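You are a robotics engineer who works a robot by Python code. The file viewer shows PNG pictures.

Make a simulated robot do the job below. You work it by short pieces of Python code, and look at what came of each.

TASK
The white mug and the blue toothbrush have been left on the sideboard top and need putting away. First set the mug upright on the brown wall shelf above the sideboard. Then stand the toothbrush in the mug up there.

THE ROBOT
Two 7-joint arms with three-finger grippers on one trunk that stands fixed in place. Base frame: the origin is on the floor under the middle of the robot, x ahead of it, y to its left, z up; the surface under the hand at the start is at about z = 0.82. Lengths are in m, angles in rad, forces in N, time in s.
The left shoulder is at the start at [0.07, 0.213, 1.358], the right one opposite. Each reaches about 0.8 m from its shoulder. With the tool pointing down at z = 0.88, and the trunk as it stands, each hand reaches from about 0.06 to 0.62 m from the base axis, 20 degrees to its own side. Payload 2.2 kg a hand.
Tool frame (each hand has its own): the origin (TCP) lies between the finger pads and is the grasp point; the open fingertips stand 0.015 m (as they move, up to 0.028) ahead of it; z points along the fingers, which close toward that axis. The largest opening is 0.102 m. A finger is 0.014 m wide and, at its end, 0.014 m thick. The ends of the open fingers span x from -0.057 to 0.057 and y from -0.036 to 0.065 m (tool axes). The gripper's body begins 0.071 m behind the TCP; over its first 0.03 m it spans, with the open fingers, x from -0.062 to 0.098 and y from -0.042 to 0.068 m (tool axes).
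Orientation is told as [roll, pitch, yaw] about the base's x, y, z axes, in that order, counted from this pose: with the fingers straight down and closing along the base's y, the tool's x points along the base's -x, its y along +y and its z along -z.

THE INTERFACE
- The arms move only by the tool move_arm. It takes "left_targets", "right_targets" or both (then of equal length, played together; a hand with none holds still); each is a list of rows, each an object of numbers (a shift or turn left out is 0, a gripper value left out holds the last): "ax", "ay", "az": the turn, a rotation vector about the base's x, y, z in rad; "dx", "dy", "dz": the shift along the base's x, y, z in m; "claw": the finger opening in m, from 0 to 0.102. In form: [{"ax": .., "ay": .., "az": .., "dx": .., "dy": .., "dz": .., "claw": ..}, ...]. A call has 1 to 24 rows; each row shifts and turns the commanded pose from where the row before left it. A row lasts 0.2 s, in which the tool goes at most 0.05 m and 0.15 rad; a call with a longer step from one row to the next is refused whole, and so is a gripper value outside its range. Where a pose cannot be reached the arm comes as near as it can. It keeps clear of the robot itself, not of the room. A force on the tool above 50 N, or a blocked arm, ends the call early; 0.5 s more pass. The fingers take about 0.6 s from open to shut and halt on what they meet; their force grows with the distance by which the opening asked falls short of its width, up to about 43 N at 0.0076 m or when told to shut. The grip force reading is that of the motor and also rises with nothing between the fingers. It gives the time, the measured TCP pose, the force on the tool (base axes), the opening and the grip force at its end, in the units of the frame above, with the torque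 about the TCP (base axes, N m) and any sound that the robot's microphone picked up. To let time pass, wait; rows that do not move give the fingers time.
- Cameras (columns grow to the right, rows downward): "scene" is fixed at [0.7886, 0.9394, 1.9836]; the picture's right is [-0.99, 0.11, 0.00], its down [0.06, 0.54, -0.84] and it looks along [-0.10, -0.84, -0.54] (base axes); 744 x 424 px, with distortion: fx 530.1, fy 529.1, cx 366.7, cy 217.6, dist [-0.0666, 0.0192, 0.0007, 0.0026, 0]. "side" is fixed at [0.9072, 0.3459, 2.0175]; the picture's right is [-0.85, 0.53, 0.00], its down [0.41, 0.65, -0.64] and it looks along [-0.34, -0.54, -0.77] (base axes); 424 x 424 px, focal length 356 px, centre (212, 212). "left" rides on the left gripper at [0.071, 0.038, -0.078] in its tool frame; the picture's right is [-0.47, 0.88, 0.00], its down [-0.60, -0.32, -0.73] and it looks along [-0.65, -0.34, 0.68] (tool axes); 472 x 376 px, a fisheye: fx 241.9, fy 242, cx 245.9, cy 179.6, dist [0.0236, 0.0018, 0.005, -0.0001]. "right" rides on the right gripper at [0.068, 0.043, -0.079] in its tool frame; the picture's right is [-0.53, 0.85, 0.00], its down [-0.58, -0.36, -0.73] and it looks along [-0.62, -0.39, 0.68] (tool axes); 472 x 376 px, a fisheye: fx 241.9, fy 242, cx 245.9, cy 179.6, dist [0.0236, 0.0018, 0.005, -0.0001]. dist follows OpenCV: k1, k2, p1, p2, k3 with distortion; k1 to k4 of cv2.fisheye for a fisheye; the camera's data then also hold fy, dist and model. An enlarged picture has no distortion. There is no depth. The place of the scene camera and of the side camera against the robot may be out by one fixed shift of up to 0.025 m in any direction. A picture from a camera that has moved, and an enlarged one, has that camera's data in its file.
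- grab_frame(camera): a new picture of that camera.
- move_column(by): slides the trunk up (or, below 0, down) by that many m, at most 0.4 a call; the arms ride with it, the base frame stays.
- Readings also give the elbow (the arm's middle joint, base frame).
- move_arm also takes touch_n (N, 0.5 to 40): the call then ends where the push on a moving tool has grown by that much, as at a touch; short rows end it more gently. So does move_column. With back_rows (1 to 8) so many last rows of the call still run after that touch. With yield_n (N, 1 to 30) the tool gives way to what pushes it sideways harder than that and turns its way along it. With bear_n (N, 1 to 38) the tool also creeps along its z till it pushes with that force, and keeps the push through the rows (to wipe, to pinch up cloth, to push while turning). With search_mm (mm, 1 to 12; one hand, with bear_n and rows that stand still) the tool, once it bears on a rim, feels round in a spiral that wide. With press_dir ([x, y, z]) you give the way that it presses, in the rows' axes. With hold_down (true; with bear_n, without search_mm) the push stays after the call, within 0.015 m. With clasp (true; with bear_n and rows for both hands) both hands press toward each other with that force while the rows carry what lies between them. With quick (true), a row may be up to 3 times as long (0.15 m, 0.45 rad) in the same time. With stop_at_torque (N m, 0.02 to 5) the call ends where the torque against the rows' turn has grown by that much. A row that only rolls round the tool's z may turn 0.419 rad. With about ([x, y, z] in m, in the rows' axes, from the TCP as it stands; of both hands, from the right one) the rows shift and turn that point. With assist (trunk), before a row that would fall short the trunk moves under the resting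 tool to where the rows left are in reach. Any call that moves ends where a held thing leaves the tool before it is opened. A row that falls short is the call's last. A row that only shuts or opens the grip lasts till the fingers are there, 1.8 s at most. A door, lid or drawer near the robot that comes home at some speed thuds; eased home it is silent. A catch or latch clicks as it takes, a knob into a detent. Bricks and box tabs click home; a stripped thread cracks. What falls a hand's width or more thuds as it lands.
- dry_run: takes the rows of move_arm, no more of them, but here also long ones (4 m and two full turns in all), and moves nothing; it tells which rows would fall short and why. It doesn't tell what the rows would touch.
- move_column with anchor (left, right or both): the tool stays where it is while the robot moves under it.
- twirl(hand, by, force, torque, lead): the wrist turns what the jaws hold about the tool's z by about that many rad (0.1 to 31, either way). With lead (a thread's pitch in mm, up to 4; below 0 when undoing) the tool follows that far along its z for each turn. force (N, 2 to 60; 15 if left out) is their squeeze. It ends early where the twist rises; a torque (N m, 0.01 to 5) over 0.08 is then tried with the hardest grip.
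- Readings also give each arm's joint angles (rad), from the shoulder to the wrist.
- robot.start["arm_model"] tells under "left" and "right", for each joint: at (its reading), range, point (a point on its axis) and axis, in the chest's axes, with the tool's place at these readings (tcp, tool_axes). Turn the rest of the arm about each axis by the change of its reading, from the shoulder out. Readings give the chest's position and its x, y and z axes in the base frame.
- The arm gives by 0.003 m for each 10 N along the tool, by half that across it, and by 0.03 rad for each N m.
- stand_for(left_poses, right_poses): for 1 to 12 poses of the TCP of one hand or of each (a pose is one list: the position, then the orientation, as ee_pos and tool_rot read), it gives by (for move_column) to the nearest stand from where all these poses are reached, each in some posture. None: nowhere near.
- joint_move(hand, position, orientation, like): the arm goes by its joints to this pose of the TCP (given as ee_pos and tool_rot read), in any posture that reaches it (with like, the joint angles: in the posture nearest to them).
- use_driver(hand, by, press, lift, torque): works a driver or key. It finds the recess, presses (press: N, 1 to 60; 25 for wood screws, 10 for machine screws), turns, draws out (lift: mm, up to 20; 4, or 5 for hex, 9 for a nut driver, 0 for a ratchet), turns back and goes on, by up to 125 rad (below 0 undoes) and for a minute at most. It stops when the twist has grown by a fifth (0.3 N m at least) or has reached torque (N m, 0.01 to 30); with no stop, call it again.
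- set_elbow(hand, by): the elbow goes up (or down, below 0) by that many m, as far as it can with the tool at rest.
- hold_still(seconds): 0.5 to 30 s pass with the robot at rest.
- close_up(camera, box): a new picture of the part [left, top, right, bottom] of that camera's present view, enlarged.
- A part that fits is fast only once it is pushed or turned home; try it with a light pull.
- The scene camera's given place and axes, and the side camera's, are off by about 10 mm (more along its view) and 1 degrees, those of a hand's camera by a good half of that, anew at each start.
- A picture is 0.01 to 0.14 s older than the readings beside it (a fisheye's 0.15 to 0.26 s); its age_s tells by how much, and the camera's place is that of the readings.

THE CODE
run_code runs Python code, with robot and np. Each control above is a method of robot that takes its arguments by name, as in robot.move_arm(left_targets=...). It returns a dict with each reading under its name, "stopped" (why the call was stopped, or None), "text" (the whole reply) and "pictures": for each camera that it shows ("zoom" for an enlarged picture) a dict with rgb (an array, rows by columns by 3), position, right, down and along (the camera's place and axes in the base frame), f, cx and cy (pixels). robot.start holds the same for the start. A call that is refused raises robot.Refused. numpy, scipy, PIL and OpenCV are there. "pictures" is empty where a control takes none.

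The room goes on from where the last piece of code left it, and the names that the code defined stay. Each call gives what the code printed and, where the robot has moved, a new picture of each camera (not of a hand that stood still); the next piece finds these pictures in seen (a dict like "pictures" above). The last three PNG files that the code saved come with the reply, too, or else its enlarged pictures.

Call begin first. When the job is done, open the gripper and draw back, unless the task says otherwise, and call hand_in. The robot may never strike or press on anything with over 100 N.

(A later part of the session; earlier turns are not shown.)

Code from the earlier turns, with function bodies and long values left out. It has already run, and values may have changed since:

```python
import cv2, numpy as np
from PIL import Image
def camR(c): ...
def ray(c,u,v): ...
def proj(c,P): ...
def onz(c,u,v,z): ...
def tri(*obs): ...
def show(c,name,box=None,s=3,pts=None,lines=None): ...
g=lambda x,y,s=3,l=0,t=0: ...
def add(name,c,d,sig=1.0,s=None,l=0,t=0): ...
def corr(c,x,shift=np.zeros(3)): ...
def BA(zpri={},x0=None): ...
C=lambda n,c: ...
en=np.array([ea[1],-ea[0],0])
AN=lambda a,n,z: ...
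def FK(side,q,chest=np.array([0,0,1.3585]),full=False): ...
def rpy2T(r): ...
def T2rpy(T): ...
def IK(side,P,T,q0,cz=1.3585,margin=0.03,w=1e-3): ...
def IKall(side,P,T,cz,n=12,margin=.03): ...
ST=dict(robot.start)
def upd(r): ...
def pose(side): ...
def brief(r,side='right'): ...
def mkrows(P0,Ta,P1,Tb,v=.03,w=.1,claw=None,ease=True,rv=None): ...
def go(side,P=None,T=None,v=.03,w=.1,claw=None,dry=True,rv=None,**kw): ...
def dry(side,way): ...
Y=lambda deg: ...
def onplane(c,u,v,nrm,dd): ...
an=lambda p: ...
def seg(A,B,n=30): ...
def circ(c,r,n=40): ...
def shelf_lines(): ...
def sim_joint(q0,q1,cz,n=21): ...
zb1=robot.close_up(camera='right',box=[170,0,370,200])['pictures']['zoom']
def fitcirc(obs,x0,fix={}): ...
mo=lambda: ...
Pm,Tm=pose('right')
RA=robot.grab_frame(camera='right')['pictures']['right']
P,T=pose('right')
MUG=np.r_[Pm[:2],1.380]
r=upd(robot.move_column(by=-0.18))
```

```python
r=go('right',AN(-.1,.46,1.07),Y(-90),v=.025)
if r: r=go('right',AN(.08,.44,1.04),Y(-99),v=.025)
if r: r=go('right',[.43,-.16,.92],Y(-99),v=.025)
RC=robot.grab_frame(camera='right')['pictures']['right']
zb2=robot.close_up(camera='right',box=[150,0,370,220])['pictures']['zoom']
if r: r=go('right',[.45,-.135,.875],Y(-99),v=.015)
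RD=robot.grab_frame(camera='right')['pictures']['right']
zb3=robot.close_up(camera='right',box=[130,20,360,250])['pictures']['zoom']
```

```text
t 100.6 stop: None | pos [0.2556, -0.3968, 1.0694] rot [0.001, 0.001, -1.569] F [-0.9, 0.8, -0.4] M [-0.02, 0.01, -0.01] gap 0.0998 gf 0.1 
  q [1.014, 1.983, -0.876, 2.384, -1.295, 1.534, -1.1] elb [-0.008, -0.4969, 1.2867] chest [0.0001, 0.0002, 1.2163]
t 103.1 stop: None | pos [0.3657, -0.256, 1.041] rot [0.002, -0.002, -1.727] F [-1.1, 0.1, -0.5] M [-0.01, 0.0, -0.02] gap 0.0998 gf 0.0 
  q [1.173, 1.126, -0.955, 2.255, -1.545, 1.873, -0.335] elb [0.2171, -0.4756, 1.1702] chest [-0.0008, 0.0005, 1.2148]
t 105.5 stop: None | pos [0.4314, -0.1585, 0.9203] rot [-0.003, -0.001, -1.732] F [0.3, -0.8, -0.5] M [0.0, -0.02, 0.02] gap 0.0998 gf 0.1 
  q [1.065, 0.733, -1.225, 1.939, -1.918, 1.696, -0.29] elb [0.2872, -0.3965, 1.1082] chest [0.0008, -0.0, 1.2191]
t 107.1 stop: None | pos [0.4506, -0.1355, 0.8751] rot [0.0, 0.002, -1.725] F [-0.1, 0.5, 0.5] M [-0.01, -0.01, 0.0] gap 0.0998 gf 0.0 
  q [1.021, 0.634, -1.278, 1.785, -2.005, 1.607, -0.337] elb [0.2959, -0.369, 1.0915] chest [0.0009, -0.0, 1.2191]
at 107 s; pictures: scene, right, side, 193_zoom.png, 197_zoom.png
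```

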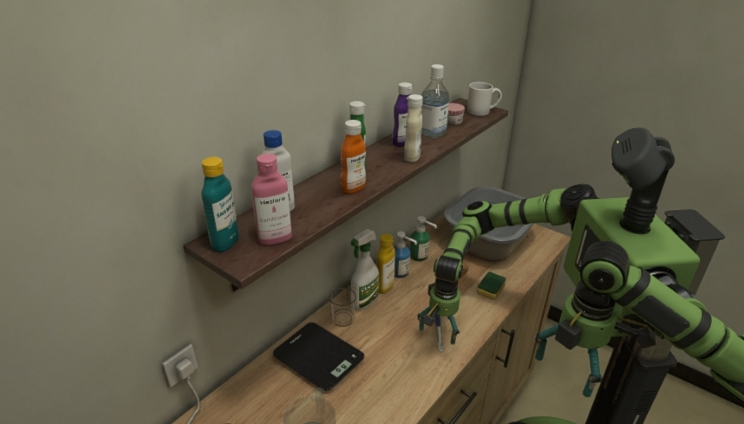

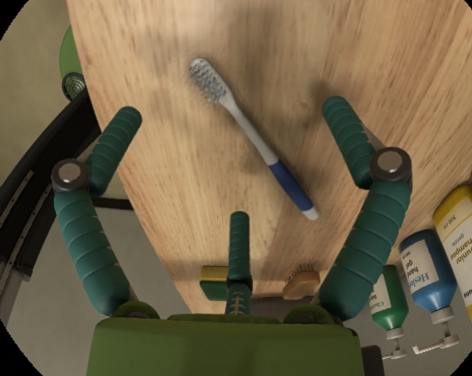

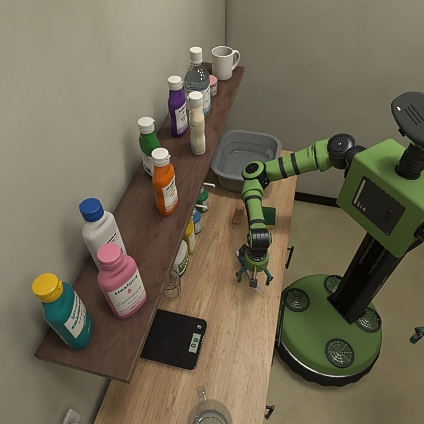

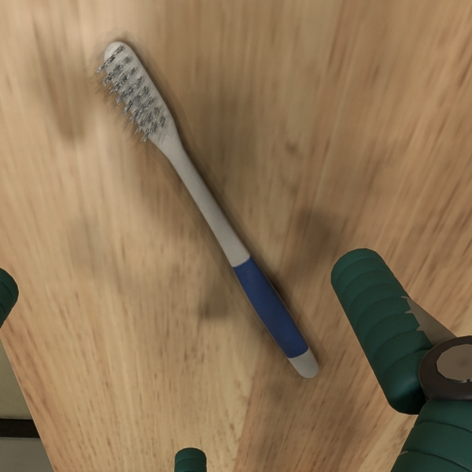

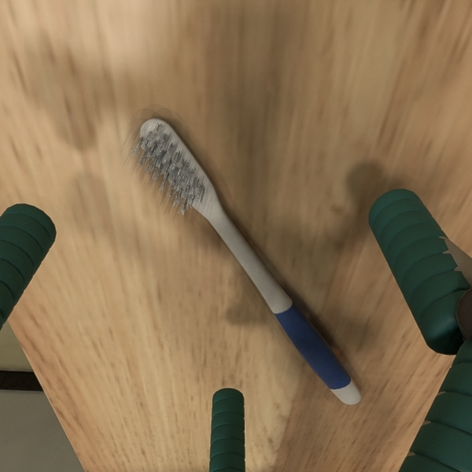

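```python
add('right',zb2,{'head':(112,42),'blue2':(242,262),'blue1':(298,354),'tail':(314,377)},2)
add('right',zb3,{'head':(147,120),'blue2':(284,310),'blue1':(341,386),'tail':(356,403)},2)
add('right',RA,{'BR':(323,166)},1.2)
CAL,PT,sol=BA({'tail':(.822,.01)})
print('cost',sol.cost,np.abs(sol.fun).max())
for k,v in CAL.items():print(k,v)
for k in('FR','BR','SFR','tail','blue1','blue2','head','mug'):print(k,PT[k],an(PT[k]))
eb=PT['head']-PT['tail'];print(np.linalg.norm(eb));eb[2]=0;eb/=np.linalg.norm(eb);print(eb,np.degrees(np.arctan2(eb[1],eb[0])))
ew=np.array([-eb[1],eb[0],0])
# rectified top view
def rect(c,z,name,sc=5000):
    ss=np.arange(-.02,.21,1/sc);ww=np.arange(.03,-.03,-1/sc)
    G=(np.r_[PT['tail'][:2],z]+ss[None,:,None]*eb+ww[:,None,None]*ew).reshape(-1,3)
    uv=proj(c,G).reshape(len(ww),len(ss),2).astype(np.float32)
    im=cv2.remap(np.ascontiguousarray(c['rgb']),uv[...,0],uv[...,1],cv2.INTER_CUBIC)
    for s_ in np.arange(0,.2,.01): x=int((s_+.02)*sc);cv2.line(im,(x,0),(x,30 if round(s_*100)%5==0 else 12),(255,255,0),1)
    cv2.line(im,(0,len(ww)//2),(len(ss),len(ww)//2),(255,0,0),1)
    return im
zb=PT['blue2'][2]-.003
Image.fromarray(np.vstack([rect(C('right',c),zb,'') for c in(zb1,zb2,zb3)])).save('a.png')
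zq=robot.close_up(camera='left',box=[90,90,160,160])['pictures']['zoom']
```

```text
cost 24.14628752733291 1.8896851379606603
scene (array([-0.0005,  0.0021, -0.0047,  0.0035,  0.0003,  0.0068]), array([ 0.0033,  0.0036, -0.014 ]))
side (array([-0.0007,  0.0001,  0.0068, -0.0036,  0.0109,  0.0022]), array([ 0.0033,  0.0036, -0.014 ]))
left (array([-0.0003,  0.0004, -0.004 , -0.0018, -0.0013, -0.0114]), array([0., 0., 0.]))
right (array([ 0.0041, -0.0006, -0.0041, -0.0001,  0.0006, -0.0055]), array([0., 0., 0.]))
FR [ 0.1018 -0.742   1.2823] [-0.4526  0.5968  1.2823]
BR [ 0.2427 -0.8826  1.2816] [-0.4523  0.7958  1.2816]
SFR [-0.1721 -0.6031  0.8184] [-0.5481  0.3049  0.8184]
tail [ 0.4271 -0.2778  0.8202] [0.1057 0.4984 0.8202]
blue1 [ 0.4307 -0.2546  0.822 ] [0.1246 0.4846 0.822 ]
blue2 [ 0.4414 -0.185   0.8211] [0.1814 0.4429 0.8211]
head [ 0.4568 -0.0906  0.8185] [0.259  0.387  0.8185]
mug [0.5516 0.0129 0.9072] [0.3992 0.3809 0.9072]
0.18951963227099752
[0.1567 0.9877 0.    ] 80.98602959192161
at 107 s; pictures: a.png
```

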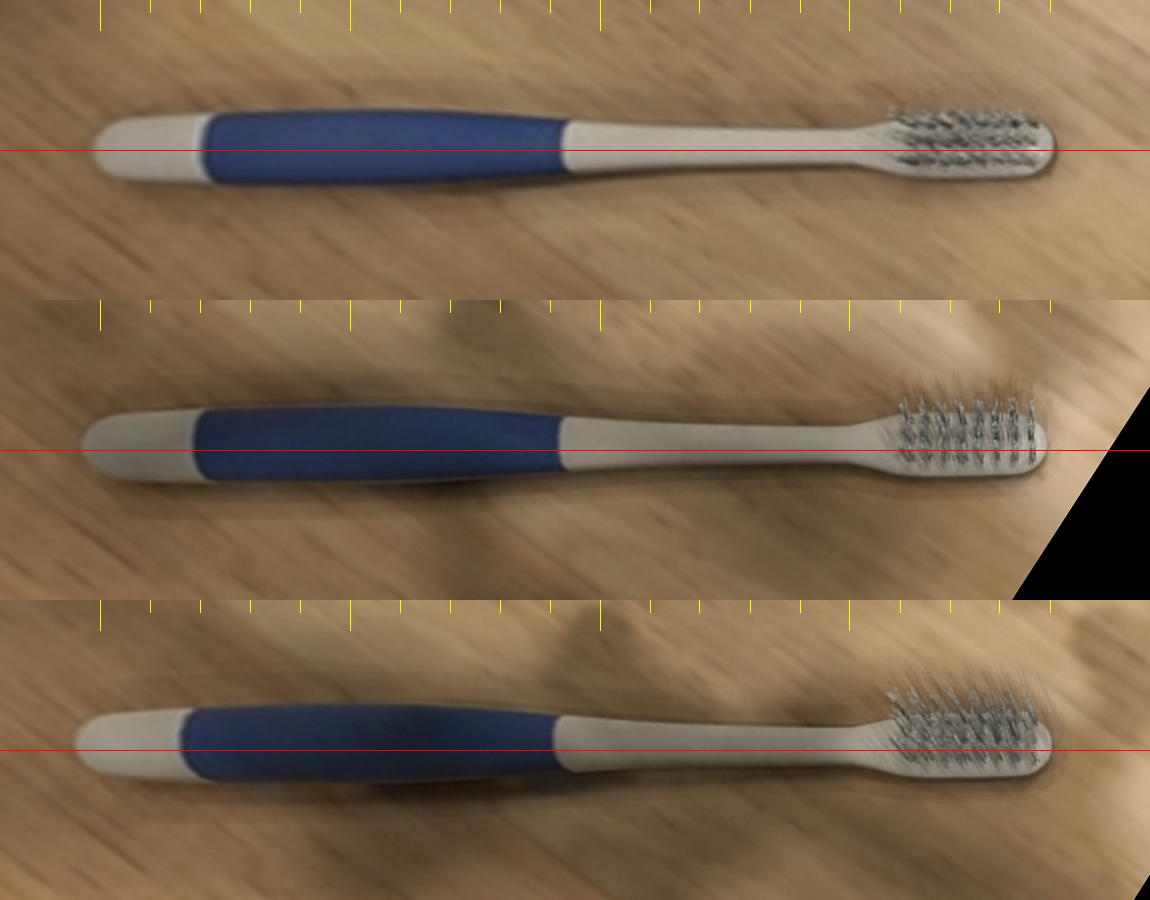

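```python
SG=.125
B=PT['tail']+SG*eb+.001*ew
TB=Y(-99)
Pb=np.r_[(B+.004*ew)[:2],.862]
r=upd(robot.move_arm(right_targets=[dict(claw=.038)]*2));brief(r)
r=go('right',Pb,TB,v=.008)
print(Pb)
zb4=robot.close_up(camera='right',box=[150,40,330,230])['pictures']['zoom']
zs=robot.close_up(camera='scene',box=[400,290,480,360])['pictures']['zoom']
zt=robot.close_up(camera='side',box=[215,235,285,305])['pictures']['zoom']
```

```text
t 108.0 stop: None | pos [0.4504, -0.1353, 0.8749] rot [0.001, 0.004, -1.724] F [-0.7, -0.2, -0.4] M [0.02, 0.04, 0.02] gap 0.036 gf 0.2 
  q [1.019, 0.634, -1.279, 1.787, -2.007, 1.607, -0.337] elb [0.2959, -0.369, 1.0915] chest [0.0008, -0.0, 1.2191]
t 109.4 stop: None | pos [0.4402, -0.1538, 0.8627] rot [0.001, 0.006, -1.732] F [-0.4, 1.1, 0.3] M [0.01, -0.01, 0.0] gap 0.036 gf 0.1 
  q [0.984, 0.693, -1.285, 1.819, -2.025, 1.569, -0.347] elb [0.2829, -0.3856, 1.0868] chest [0.0008, -0.0001, 1.2191]
[ 0.4418 -0.1536  0.862 ]
at 109 s; pictures: scene, right, side, 203_zoom.png, 204_zoom.png, 205_zoom.png
```

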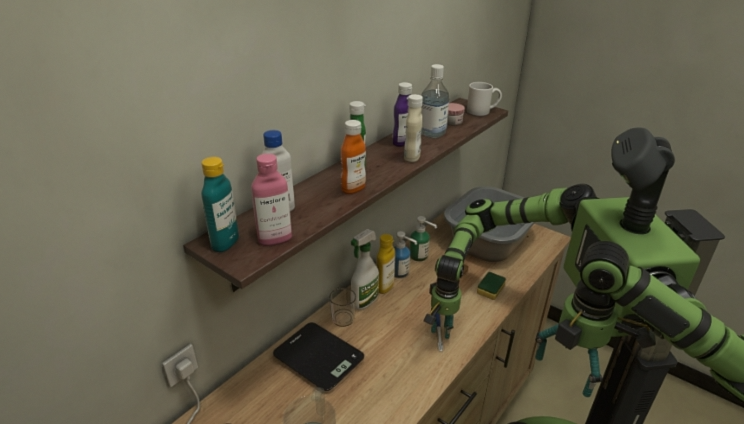

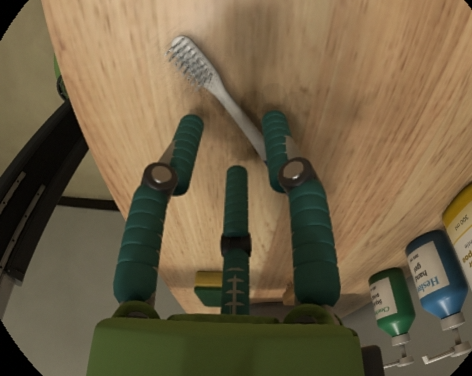

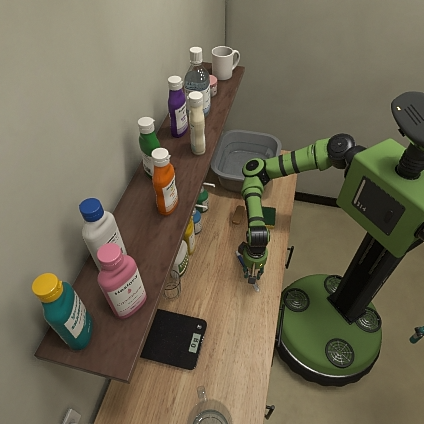

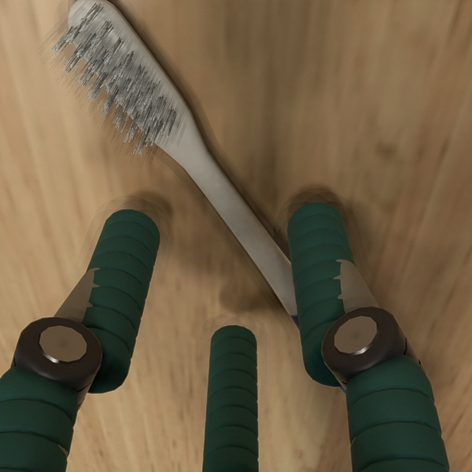

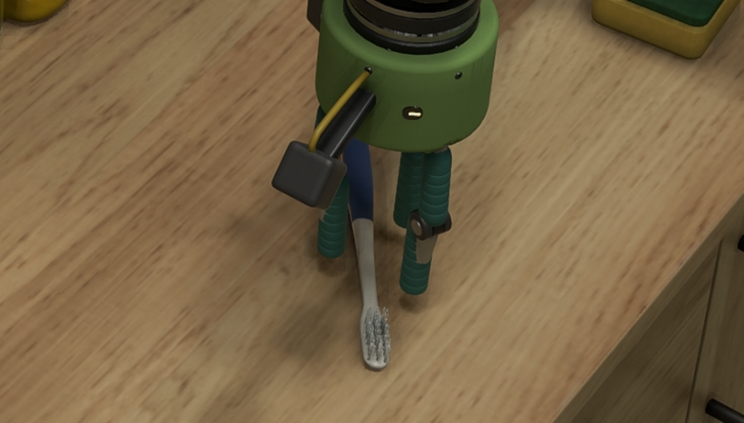

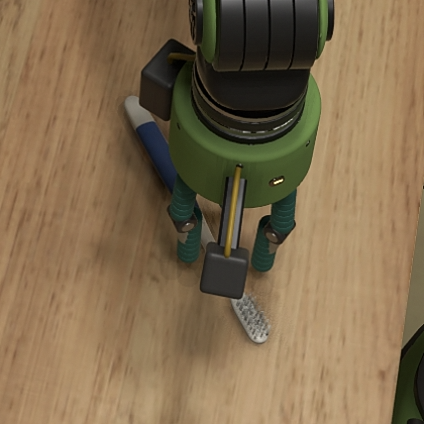

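```python
r=upd(robot.move_arm(right_targets=[dict(dx=.001,dz=-.004)]*2+[dict(dz=-.002)]*2+[dict(dz=-.001)]*18,touch_n=2.5));brief(r)
r=upd(robot.hold_still(seconds=.6));print(r['right_ee_pos'],r['right_mean force'],r['right_torque'])
zb5=robot.close_up(camera='right',box=[150,40,330,230])['pictures']['zoom']
zs=robot.close_up(camera='scene',box=[400,290,480,360])['pictures']['zoom']
```

```text
t 111.8 stop: stopped in row 10 (right hand): the force on the tool changed by as much as was asked; the commanded pose now lies on the row's line, as far along as the tool got | pos [0.4429, -0.1529, 0.8472] rot [0.0, 0.004, -1.732] F [0.2, -0.2, 0.0] M [0.0, 0.02, 0.0] gap 0.036 gf 0.0 
  q [0.967, 0.681, -1.299, 1.784, -2.046, 1.541, -0.363] elb [0.2816, -0.3819, 1.0797] chest [0.0009, -0.0001, 1.2191]
[0.4428, -0.1529, 0.8472] [-0.05, 0.09, 0.17] [0.0, 0.01, -0.04]
at 112 s; pictures: scene, right, side, 209_zoom.png, 210_zoom.png
```

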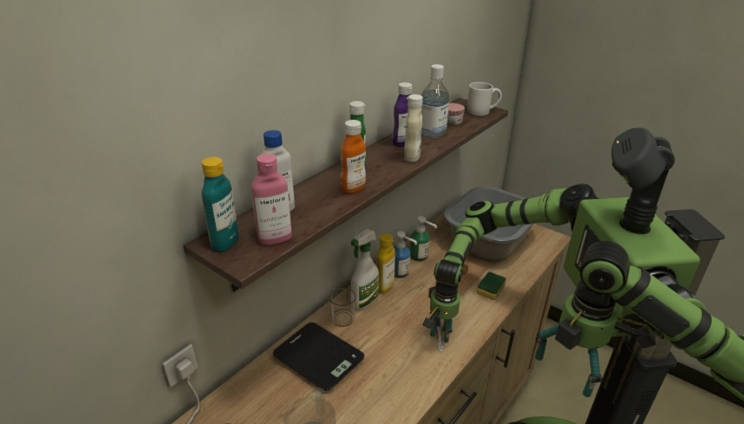

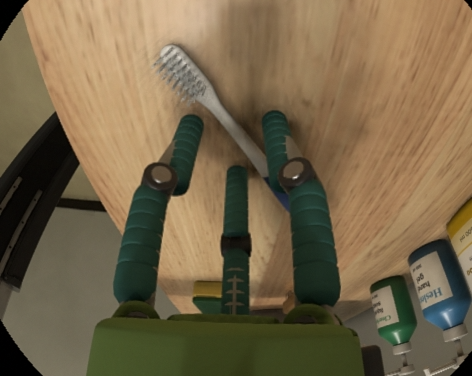

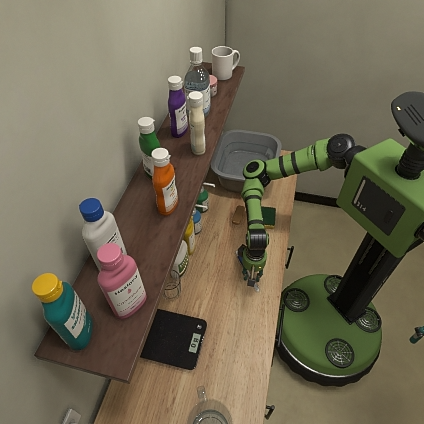

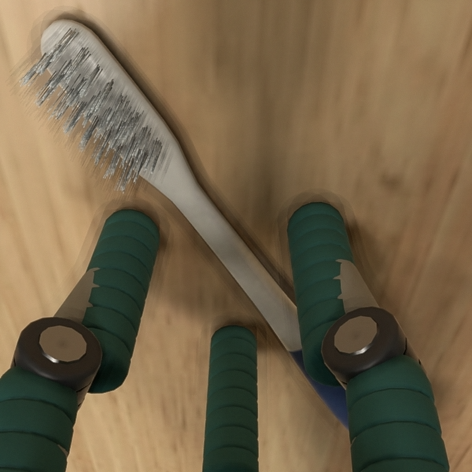

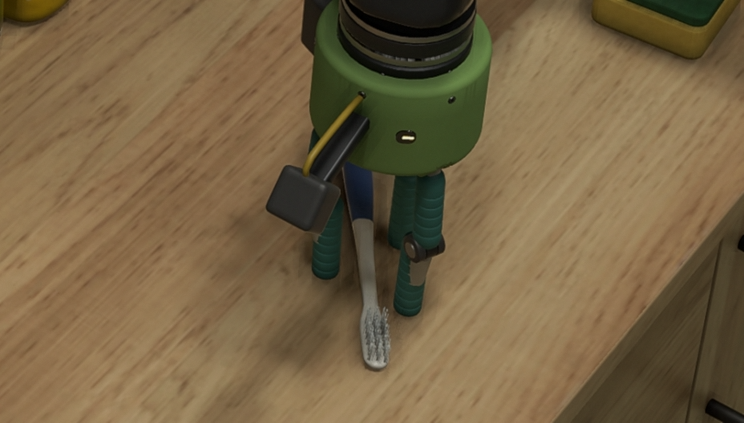

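```python
for cs in ((.032,.027,.027),(.022,.018,.018)):
    r=upd(robot.move_arm(right_targets=[dict(claw=c) for c in cs]));print(r['right_ee_pos'],r['right_finger_gap'],r['right_gripper_force'],r.get('right_mean force'),r['stopped'])
zb5=robot.close_up(camera='right',box=[150,40,330,230])['pictures']['zoom']
zs=robot.close_up(camera='scene',box=[400,290,480,360])['pictures']['zoom']
```

```text
[0.4427, -0.1529, 0.8473] 0.0253 0.0 [-0.04, -0.13, 0.32] None
[0.4427, -0.1527, 0.8474] 0.016 0.1 [0.05, -0.01, 0.07] None
at 114 s; pictures: scene, right, side, 214_zoom.png, 215_zoom.png
```

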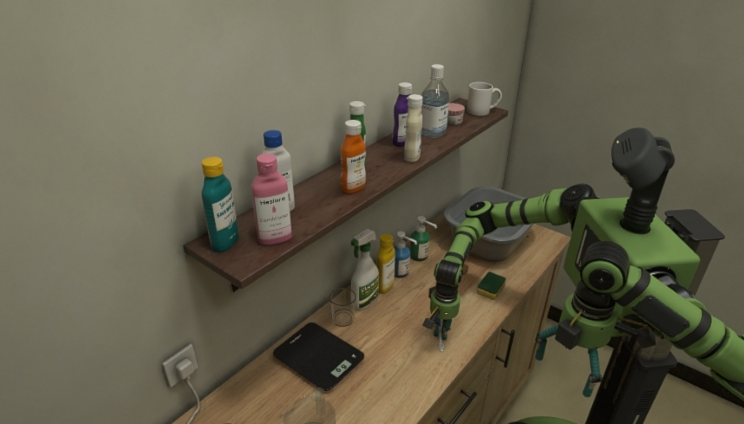

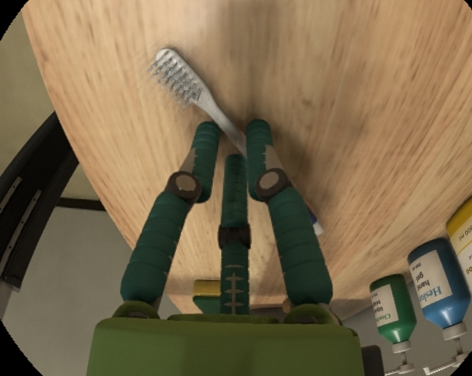

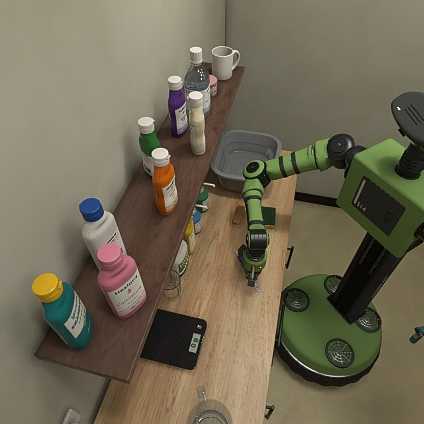

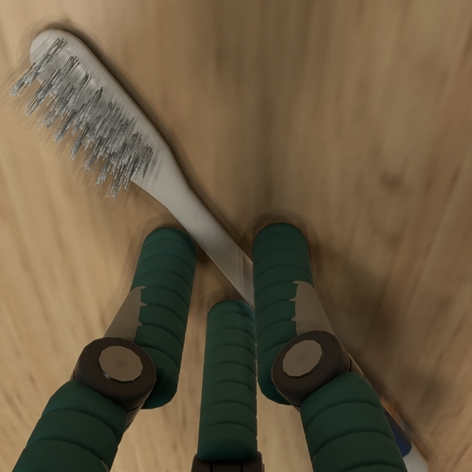

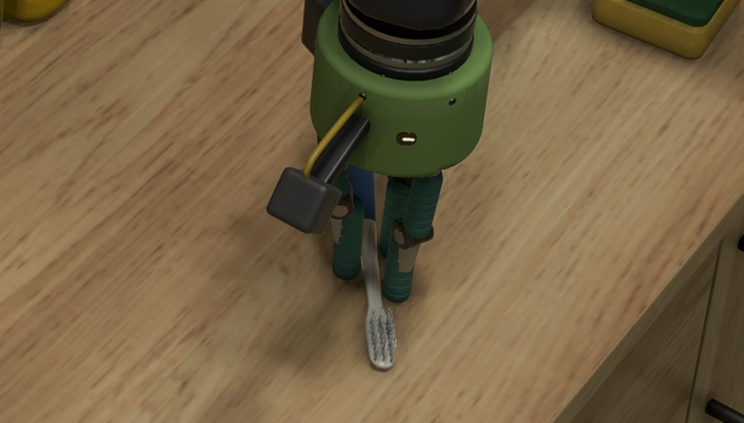

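```python
for i in range(6):
    r=upd(robot.move_arm(right_targets=[dict(dz=-.0006)]+[dict(dz=0)]*3));print(r['right_ee_pos'],r.get('right_mean force'),r['stopped'])
    if r['right_mean force'][2]>.7:break
for cs in ((.014,.014,.014),(.010,.010,.010),(.006,.006,.006)):
    r=upd(robot.move_arm(right_targets=[dict(claw=c) for c in cs]));print(r['right_ee_pos'],r['right_finger_gap'],r['right_gripper_force'],r.get('right_mean force'),r['stopped'])
zb5=robot.close_up(camera='right',box=[150,40,330,230])['pictures']['zoom']
zs=robot.close_up(camera='scene',box=[400,290,480,360])['pictures']['zoom']
```

```text
[0.4433, -0.1529, 0.8468] [-0.44, 0.06, 0.51] None
[0.4433, -0.1528, 0.8468] [-0.25, -0.29, 2.13] None
[0.4438, -0.154, 0.8471] 0.0133 6.6 [-0.19, 0.12, 2.5] None
[0.4436, -0.1544, 0.847] 0.0127 23.1 [-0.09, 0.91, 2.52] None
[0.4437, -0.1545, 0.847] 0.0124 43.2 [-0.54, 0.61, 2.76] None
at 119 s; pictures: scene, right, side, 222_zoom.png, 223_zoom.png
```

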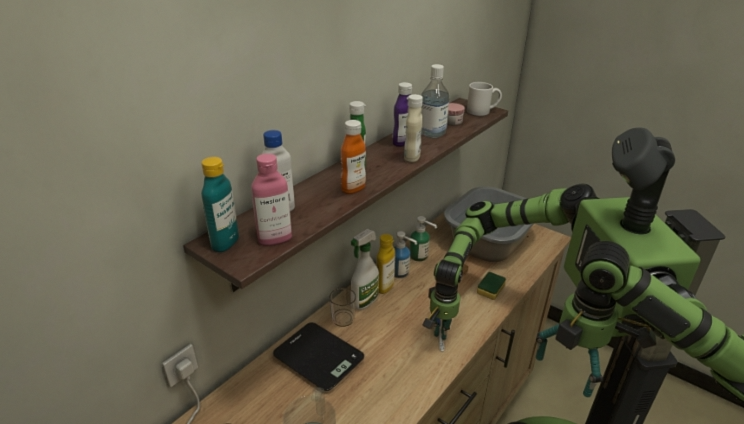

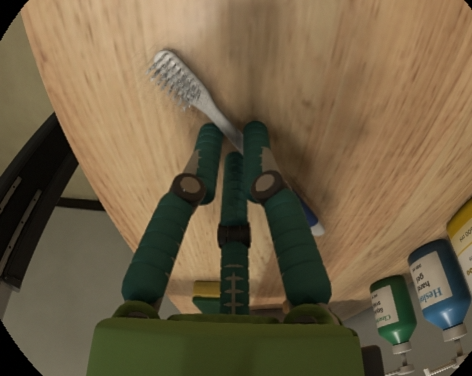

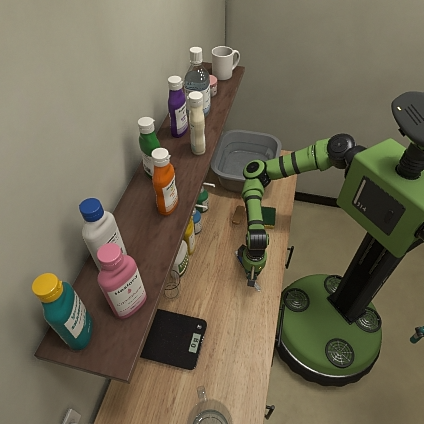

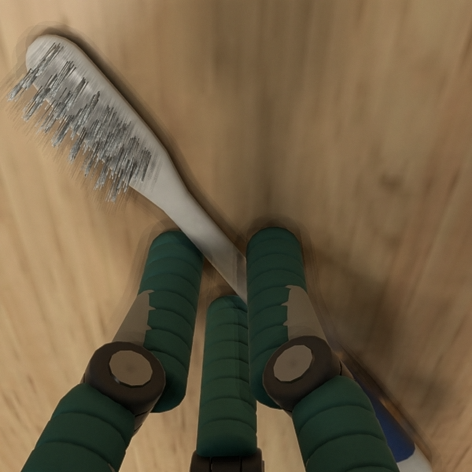

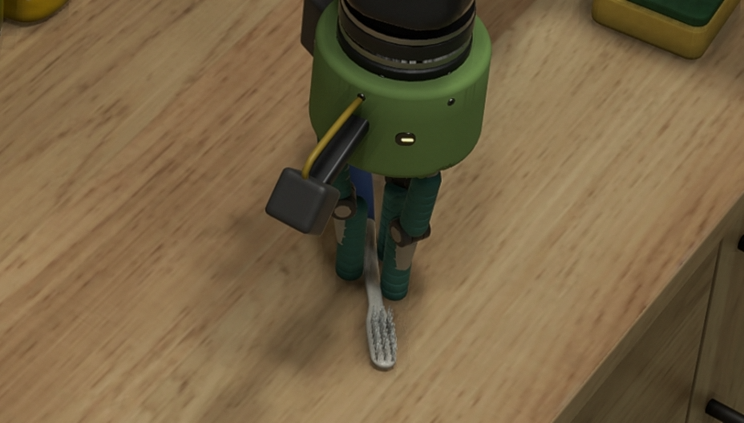

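```python
H0=seen['right'];Pg2,Tg2=pose('right')
r=go('right',Pg2+[0,0,.02],Tg2,v=.004)
r=upd(robot.hold_still(seconds=2));brief(r)
zb6=robot.close_up(camera='right',box=[130,30,350,250])['pictures']['zoom']
zs=robot.close_up(camera='scene',box=[400,290,480,360])['pictures']['zoom']
```

```text
t 121.2 stop: None | pos [0.4436, -0.1527, 0.8669] rot [0.0, -0.001, -1.733] F [0.7, -1.0, 0.1] M [0.01, -0.04, 0.03] gap 0.0124 gf 42.9 
  q [0.995, 0.688, -1.283, 1.817, -2.016, 1.581, -0.347] elb [0.282, -0.3832, 1.0888] chest [-0.001, -0.0, 1.2192]
t 123.2 stop: None | pos [0.4437, -0.1527, 0.8669] rot [0.0, -0.001, -1.733] F [0.0, -0.6, -0.2] M [0.0, 0.01, 0.0] gap 0.0124 gf 42.3 
  q [0.995, 0.688, -1.283, 1.817, -2.016, 1.581, -0.349] elb [0.282, -0.3832, 1.0888] chest [-0.001, -0.0, 1.2192]
at 123 s; pictures: scene, right, side, 228_zoom.png, 229_zoom.png
```

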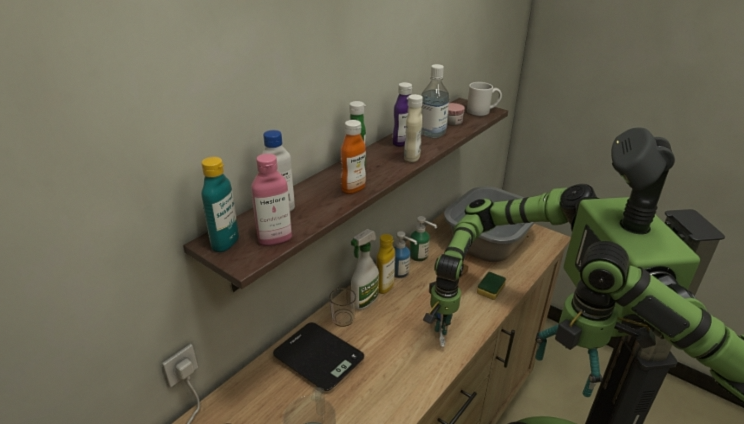

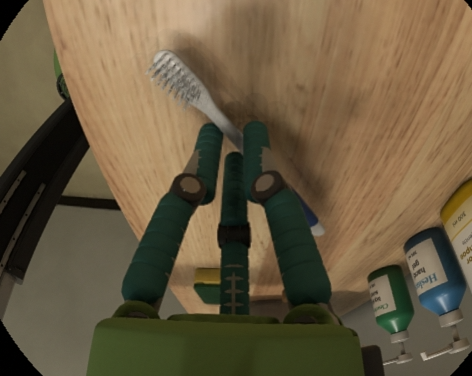

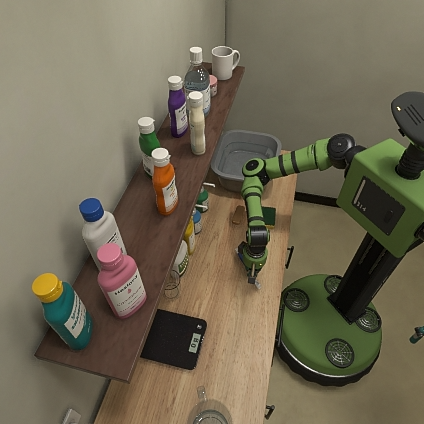

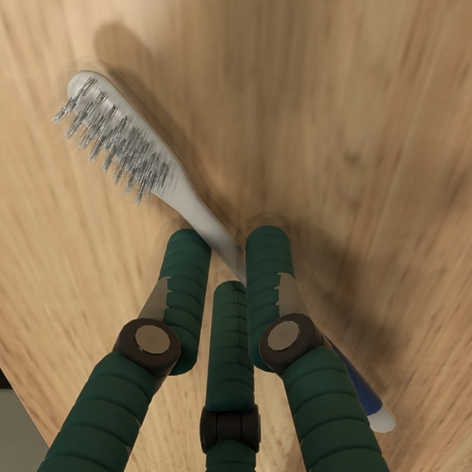

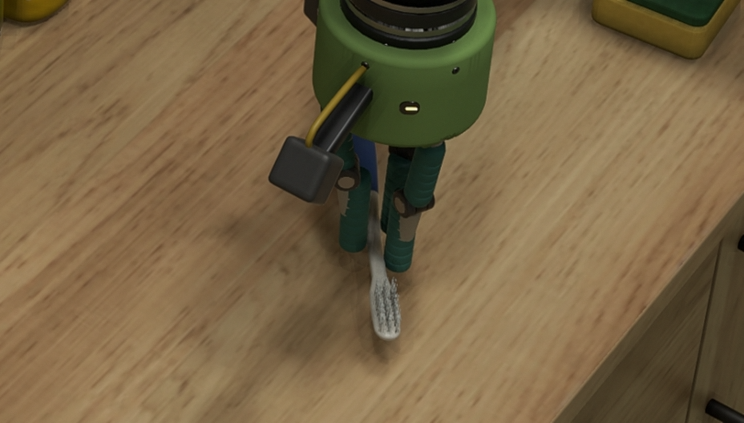

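```python
def TT(az,phi):
    az=np.radians(az);phi=np.radians(phi);u=np.array([np.cos(az),np.sin(az),0]);up=np.array([0,0,1.])
    z=u*np.cos(phi)-up*np.sin(phi);x=up*np.cos(phi)+u*np.sin(phi)
    return np.c_[x,np.cross(z,x),z]
tl=np.array([-.125,.002,.022])
dz=np.array([0,0,1.398-ST['chest position'][2]])
for az in (-74,-60,-45):
    Tf=TT(az,12);u=np.array([np.cos(np.radians(az)),np.sin(np.radians(az)),0])
    tail_in=np.r_[MUG[:2],1.293]-.02*u; Pin=tail_in-Tf@tl
    Pab=np.r_[MUG[:2],1.41]-Tf@tl
    print(az,Pin,Pab)
    dry('right',[([.43,-.17,1.0],Y(-99)),(AN(.08,.44,1.07),Y(-120)),(AN(-.1,.46,1.07),Y(-160)),(AN(-.35,.46,1.08),Y(-220)),(AN(-.35,.48,1.38)-dz,TT(az,90)),(AN(-.35,.53,1.50)-dz,TT(az,45)),(AN(-.35,.58,1.54)-dz,TT(az,20)),(Pab-dz,Tf),(Pin-dz,Tf),(Pin-dz-.05*Tf[:,2],Tf),(Pin-dz-.11*Tf[:,2]+[0,0,.03],TT(az,30))])
```

```text
-74 [ 0.2172 -0.7125  1.4198] [ 0.2228 -0.7317  1.5368]
every row is in reach
-60 [ 0.2136 -0.7136  1.4198] [ 0.2236 -0.7309  1.5368]
every row is in reach
-45 [ 0.21   -0.7156  1.4198] [ 0.2242 -0.7297  1.5368]
every row is in reach
at 123 s; pictures: scene, side
```

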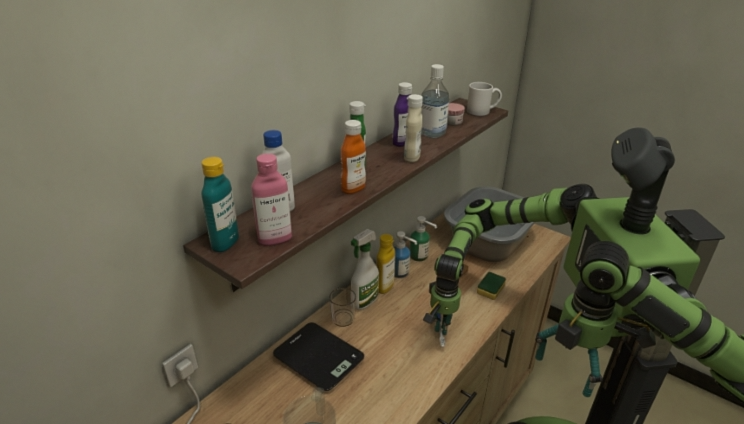

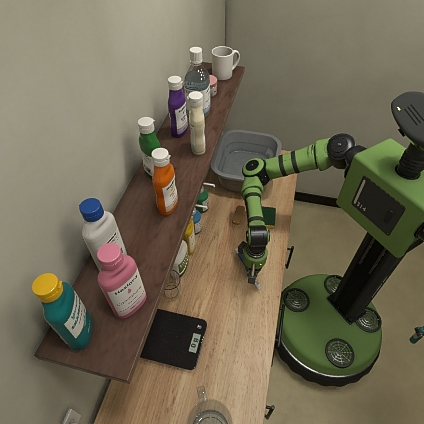

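```python
ok=lambda r: r is not None and not r['stopped']
r=go('right',[.43,-.17,1.0],Y(-99),v=.02)
if ok(r): r=go('right',AN(.08,.44,1.07),Y(-115),v=.02)
if ok(r): r=go('right',AN(-.1,.46,1.07),Y(-130),v=.02)
if ok(r): r=go('right',AN(-.35,.45,1.08),Y(-140),v=.02)
if ok(r):
    r=upd(robot.move_column(by=float(ST['trunk travel left (down, up)'][1]-.002)));brief(r)
    r=go('right',AN(-.35,.45,1.39),Y(-140),v=.02)
```

```text
t 125.7 stop: None | pos [0.431, -0.1685, 0.9989] rot [-0.006, 0.001, -1.724] F [0.1, 0.0, 0.1] M [0.03, 0.0, -0.01] gap 0.0124 gf 43.1 
  q [1.246, 0.784, -1.189, 1.993, -1.716, 1.798, -0.267] elb [0.295, -0.407, 1.1558] chest [-0.001, -0.0, 1.2192]
t 128.2 stop: None | pos [0.3664, -0.2568, 1.0704] rot [0.002, -0.003, -2.008] F [0.0, 0.5, -0.4] M [-0.02, 0.03, 0.03] gap 0.0124 gf 42.7 
  q [1.393, 1.147, -1.11, 2.231, -1.445, 1.854, -0.051] elb [0.2173, -0.4775, 1.2045] chest [0.0003, 0.0006, 1.2165]
t 130.9 stop: None | pos [0.2553, -0.3945, 1.0702] rot [0.0, 0.002, -2.272] F [-0.3, -0.2, -0.1] M [0.01, 0.01, 0.04] gap 0.012 gf 42.4 
  q [1.319, 1.909, -1.093, 2.388, -1.339, 1.672, -0.36] elb [0.0002, -0.5064, 1.2482] chest [0.0001, 0.0005, 1.2165]
t 134.3 stop: None | pos [0.071, -0.567, 1.0794] rot [-0.002, 0.003, -2.438] F [-0.5, -0.2, 0.1] M [0.02, -0.03, 0.03] gap 0.012 gf 42.9 
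  q [1.487, 2.522, -1.332, 2.007, -1.426, 1.714, -1.201] elb [-0.1576, -0.4133, 1.2488] chest [0.0014, 0.0004, 1.2229]
t 136.9 stop: None | pos [0.0705, -0.5676, 1.2578] rot [0.0, 0.003, -2.438] F [0.4, 0.0, 0.3] M [-0.03, -0.01, 0.01] gap 0.012 gf 43.3 
  q [1.487, 2.522, -1.333, 2.007, -1.428, 1.712, -1.199] elb [-0.1562, -0.4098, 1.4307] chest [0.0001, 0.0005, 1.4002]
t 139.2 stop: None | pos [0.0698, -0.5651, 1.3898] rot [-0.001, 0.0, -2.447] F [-0.4, -0.9, -0.6] M [0.02, 0.02, -0.01] gap 0.012 gf 42.8 
  q [1.279, 2.463, -0.89, 1.801, -1.21, 1.981, -1.201] elb [-0.1345, -0.4214, 1.487] chest [-0.0005, 0.0011, 1.4031]
at 139 s; pictures: scene, right, left, side
```

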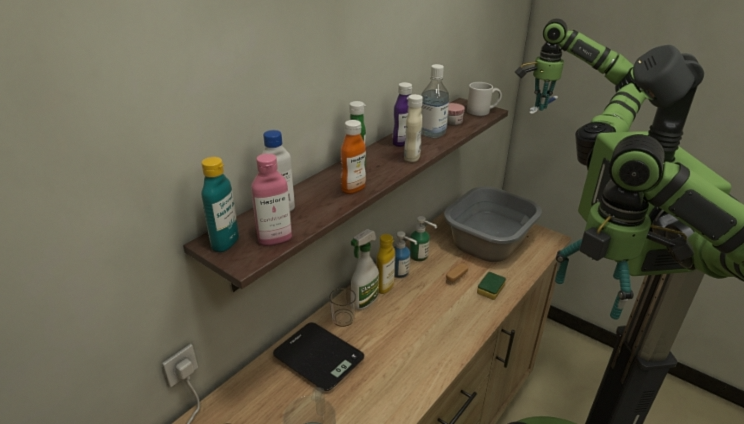

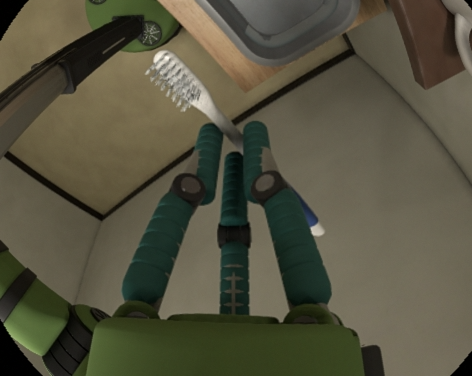

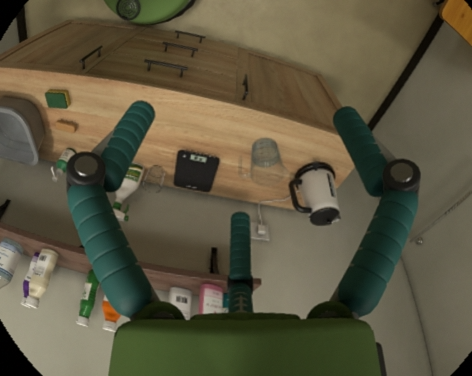

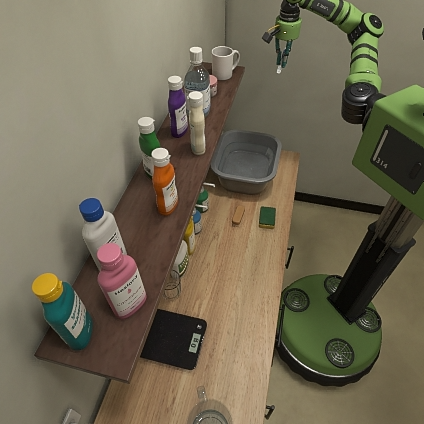

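```python
az=-60
r=go('right',AN(-.35,.47,1.42),TT(az,90),v=.02,w=.1)
if ok(r): r=go('right',AN(-.35,.53,1.51),TT(az,45),v=.015,w=.07)
if ok(r): r=go('right',AN(-.35,.59,1.55),TT(az,12),v=.015,w=.07)
zs=robot.close_up(camera='scene',box=[420,0,580,130])['pictures']['zoom']
zt=robot.close_up(camera='side',box=[190,0,290,100])['pictures']['zoom']
```

```text
t 143.6 stop: None | pos [0.084, -0.5802, 1.423] rot [0.002, -0.006, 2.099] F [0.1, -0.1, 0.5] M [0.04, 0.03, 0.01] gap 0.012 gf 42.4 
  q [0.925, 2.564, -0.883, 1.653, -1.005, 1.791, 0.382] elb [-0.1104, -0.3957, 1.5632] chest [0.0004, -0.0007, 1.402]
t 146.8 stop: None | pos [0.1292, -0.6223, 1.5083] rot [-0.003, 0.791, 2.093] F [0.0, 0.1, -0.1] M [0.0, -0.02, -0.01] gap 0.012 gf 43.0 
  q [1.403, 2.414, -0.592, 1.936, -1.592, 1.681, 0.6] elb [-0.1382, -0.4268, 1.4651] chest [0.0011, 0.0003, 1.4044]
t 149.6 stop: None | pos [0.1682, -0.6647, 1.551] rot [-0.015, 1.363, 2.075] F [0.0, 0.6, -0.6] M [-0.02, 0.0, 0.01] gap 0.012 gf 43.3 
  q [1.696, 2.356, -0.822, 2.136, -2.119, 1.302, 0.693] elb [-0.1319, -0.4408, 1.3977] chest [0.0011, 0.0007, 1.4044]
at 150 s; pictures: scene, right, side, 253_zoom.png, 254_zoom.png
```

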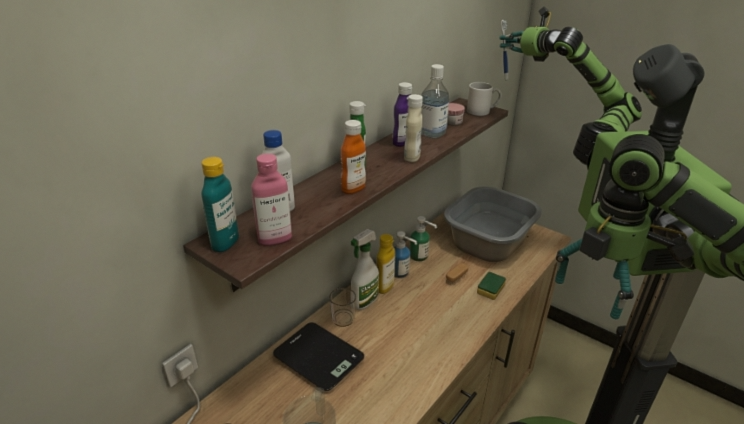

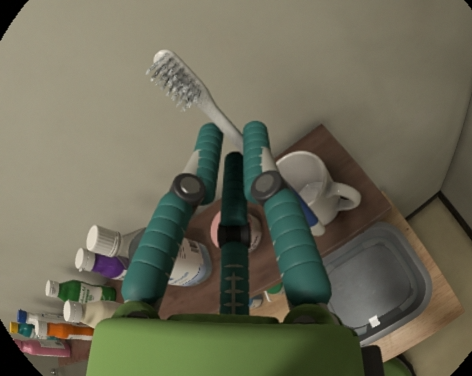

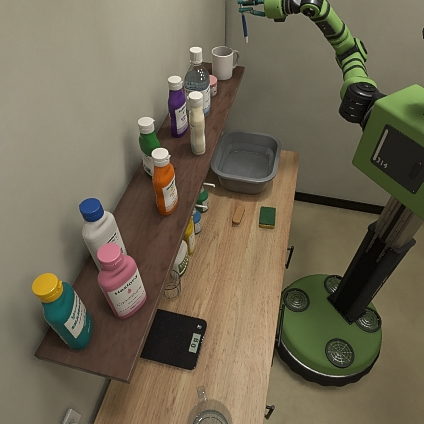

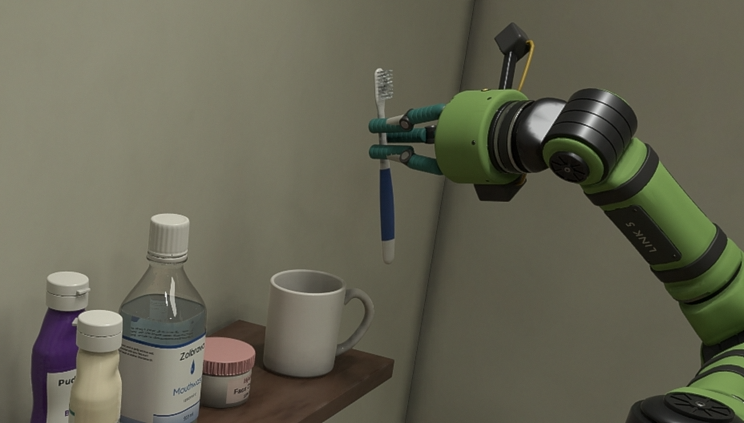

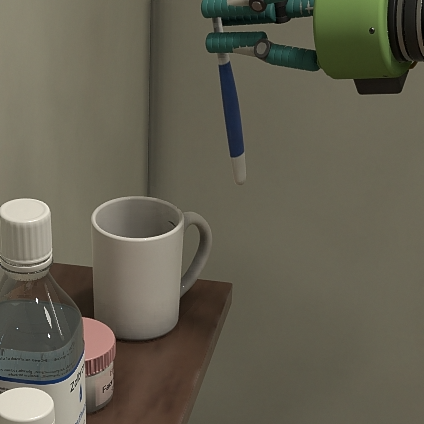

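```python
P,T=pose('right')
tt,e=tri((C('scene',zs),389,263),(C('side',zt),241,184),(C('right',seen['right']),322,236));print(tt,e,'tool',T.T@(tt-P))
mm,e=tri((C('scene',zs),308,282),(C('side',zt),137,218));print(mm,e,MUG)
Tf=TT(az,12);u=np.array([np.cos(np.radians(az)),np.sin(np.radians(az)),0])
Pab=np.r_[MUG[:2],1.405]-Tf@tl
r=go('right',Pab+[0,0,.015],Tf,v=.012)
r=go('right',Pab,Tf,v=.008)
zs=robot.close_up(camera='scene',box=[430,10,560,125])['pictures']['zoom']
zt=robot.close_up(camera='side',box=[185,0,270,85])['pictures']['zoom']
zh=robot.close_up(camera='right',box=[240,160,400,300])['pictures']['zoom']
```

```text
[ 0.1598 -0.663   1.4209] [0.0027, 0.0016, 0.0043] tool [-0.1284  0.0068  0.0213]
[ 0.2171 -0.729   1.3793] [0.0001, 0.0001] [ 0.2196 -0.728   1.38  ]
t 152.1 stop: None | pos [0.2247, -0.7309, 1.546] rot [-0.008, 1.36, 2.089] F [0.4, 0.5, 0.2] M [0.04, -0.01, 0.04] gap 0.012 gf 43.2 
  q [1.621, 2.176, -0.918, 1.881, -2.243, 1.162, 0.675] elb [-0.0828, -0.4743, 1.4149] chest [0.0011, 0.0007, 1.4044]
t 153.3 stop: None | pos [0.2235, -0.7315, 1.5332] rot [-0.008, 1.362, 2.089] F [0.2, 0.6, 0.0] M [-0.02, -0.01, -0.01] gap 0.012 gf 43.1 
  q [1.644, 2.204, -0.974, 1.911, -2.26, 1.131, 0.7] elb [-0.0887, -0.4694, 1.4091] chest [0.0012, 0.0006, 1.4044]
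at 153 s; pictures: scene, right, side, 260_zoom.png, 261_zoom.png, 262_zoom.png
```

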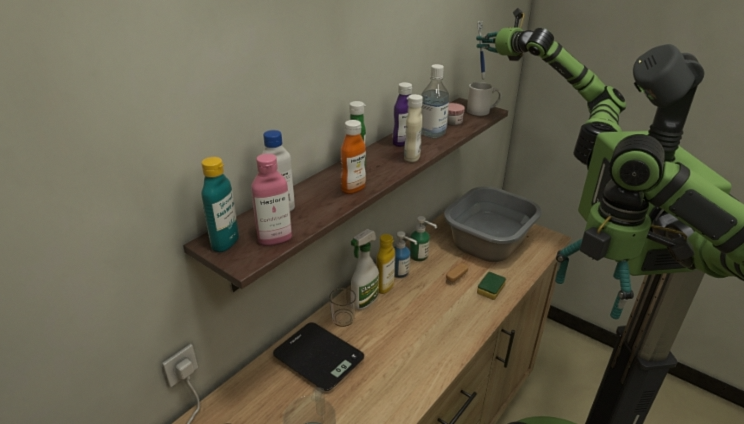

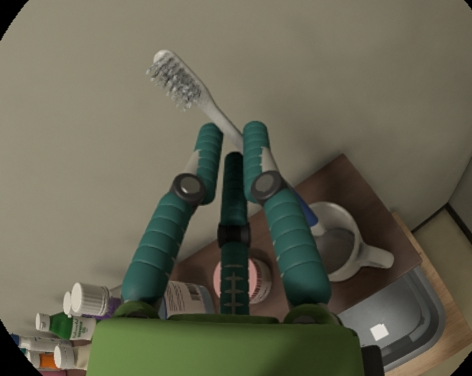

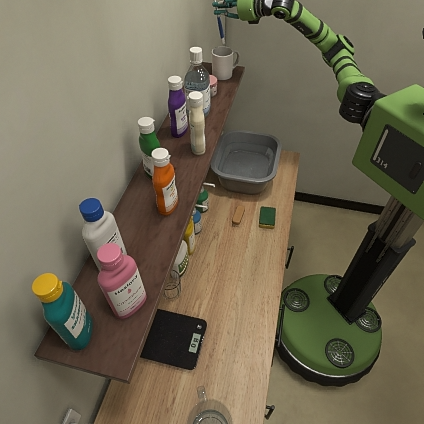

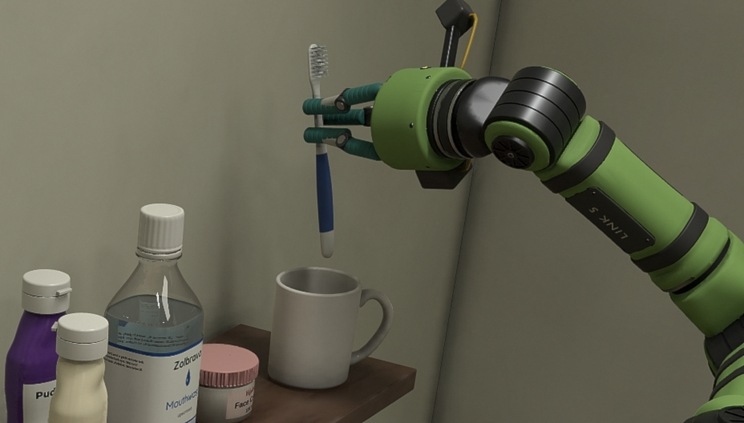

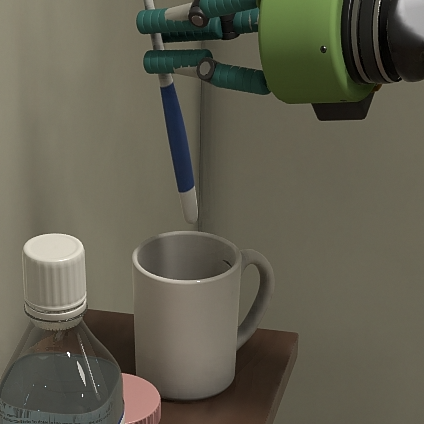

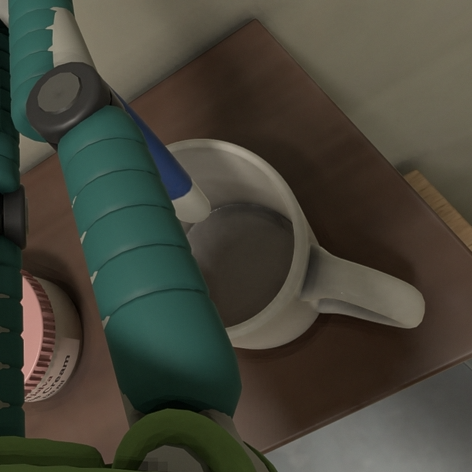

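```python
tl=np.array([-.126,.003,.022])
Tf=TT(az,15)
r=go('right',np.r_[MUG[:2],1.36]-.005*u-Tf@tl,Tf,v=.008,touch_n=3)
if ok(r): r=go('right',np.r_[MUG[:2],1.305]-.018*u-Tf@tl,Tf,v=.006,touch_n=3)
P,T=pose('right');print('tail',P+T@tl)
zs=robot.close_up(camera='scene',box=[440,35,550,125])['pictures']['zoom']
zt=robot.close_up(camera='side',box=[190,10,265,85])['pictures']['zoom']
```

```text
t 155.8 stop: None | pos [0.2243, -0.7303, 1.4867] rot [0.019, 1.306, 2.107] F [-0.7, -0.3, -1.0] M [0.0, -0.02, -0.02] gap 0.012 gf 43.1 
  q [1.649, 2.248, -1.077, 1.955, -2.276, 1.105, 0.757] elb [-0.1001, -0.4624, 1.3966] chest [-0.0004, -0.0007, 1.3971]
t 158.8 stop: None | pos [0.2188, -0.7234, 1.4315] rot [-0.006, 1.313, 2.091] F [-0.4, 0.1, 0.5] M [-0.05, 0.0, 0.0] gap 0.012 gf 43.4 
  q [1.726, 2.351, -1.281, 2.07, -2.396, 1.0, 0.864] elb [-0.1231, -0.4443, 1.3742] chest [-0.0004, -0.0007, 1.3971]
tail [ 0.2109 -0.7154  1.3041]
at 159 s; pictures: scene, right, side, 268_zoom.png, 269_zoom.png
```

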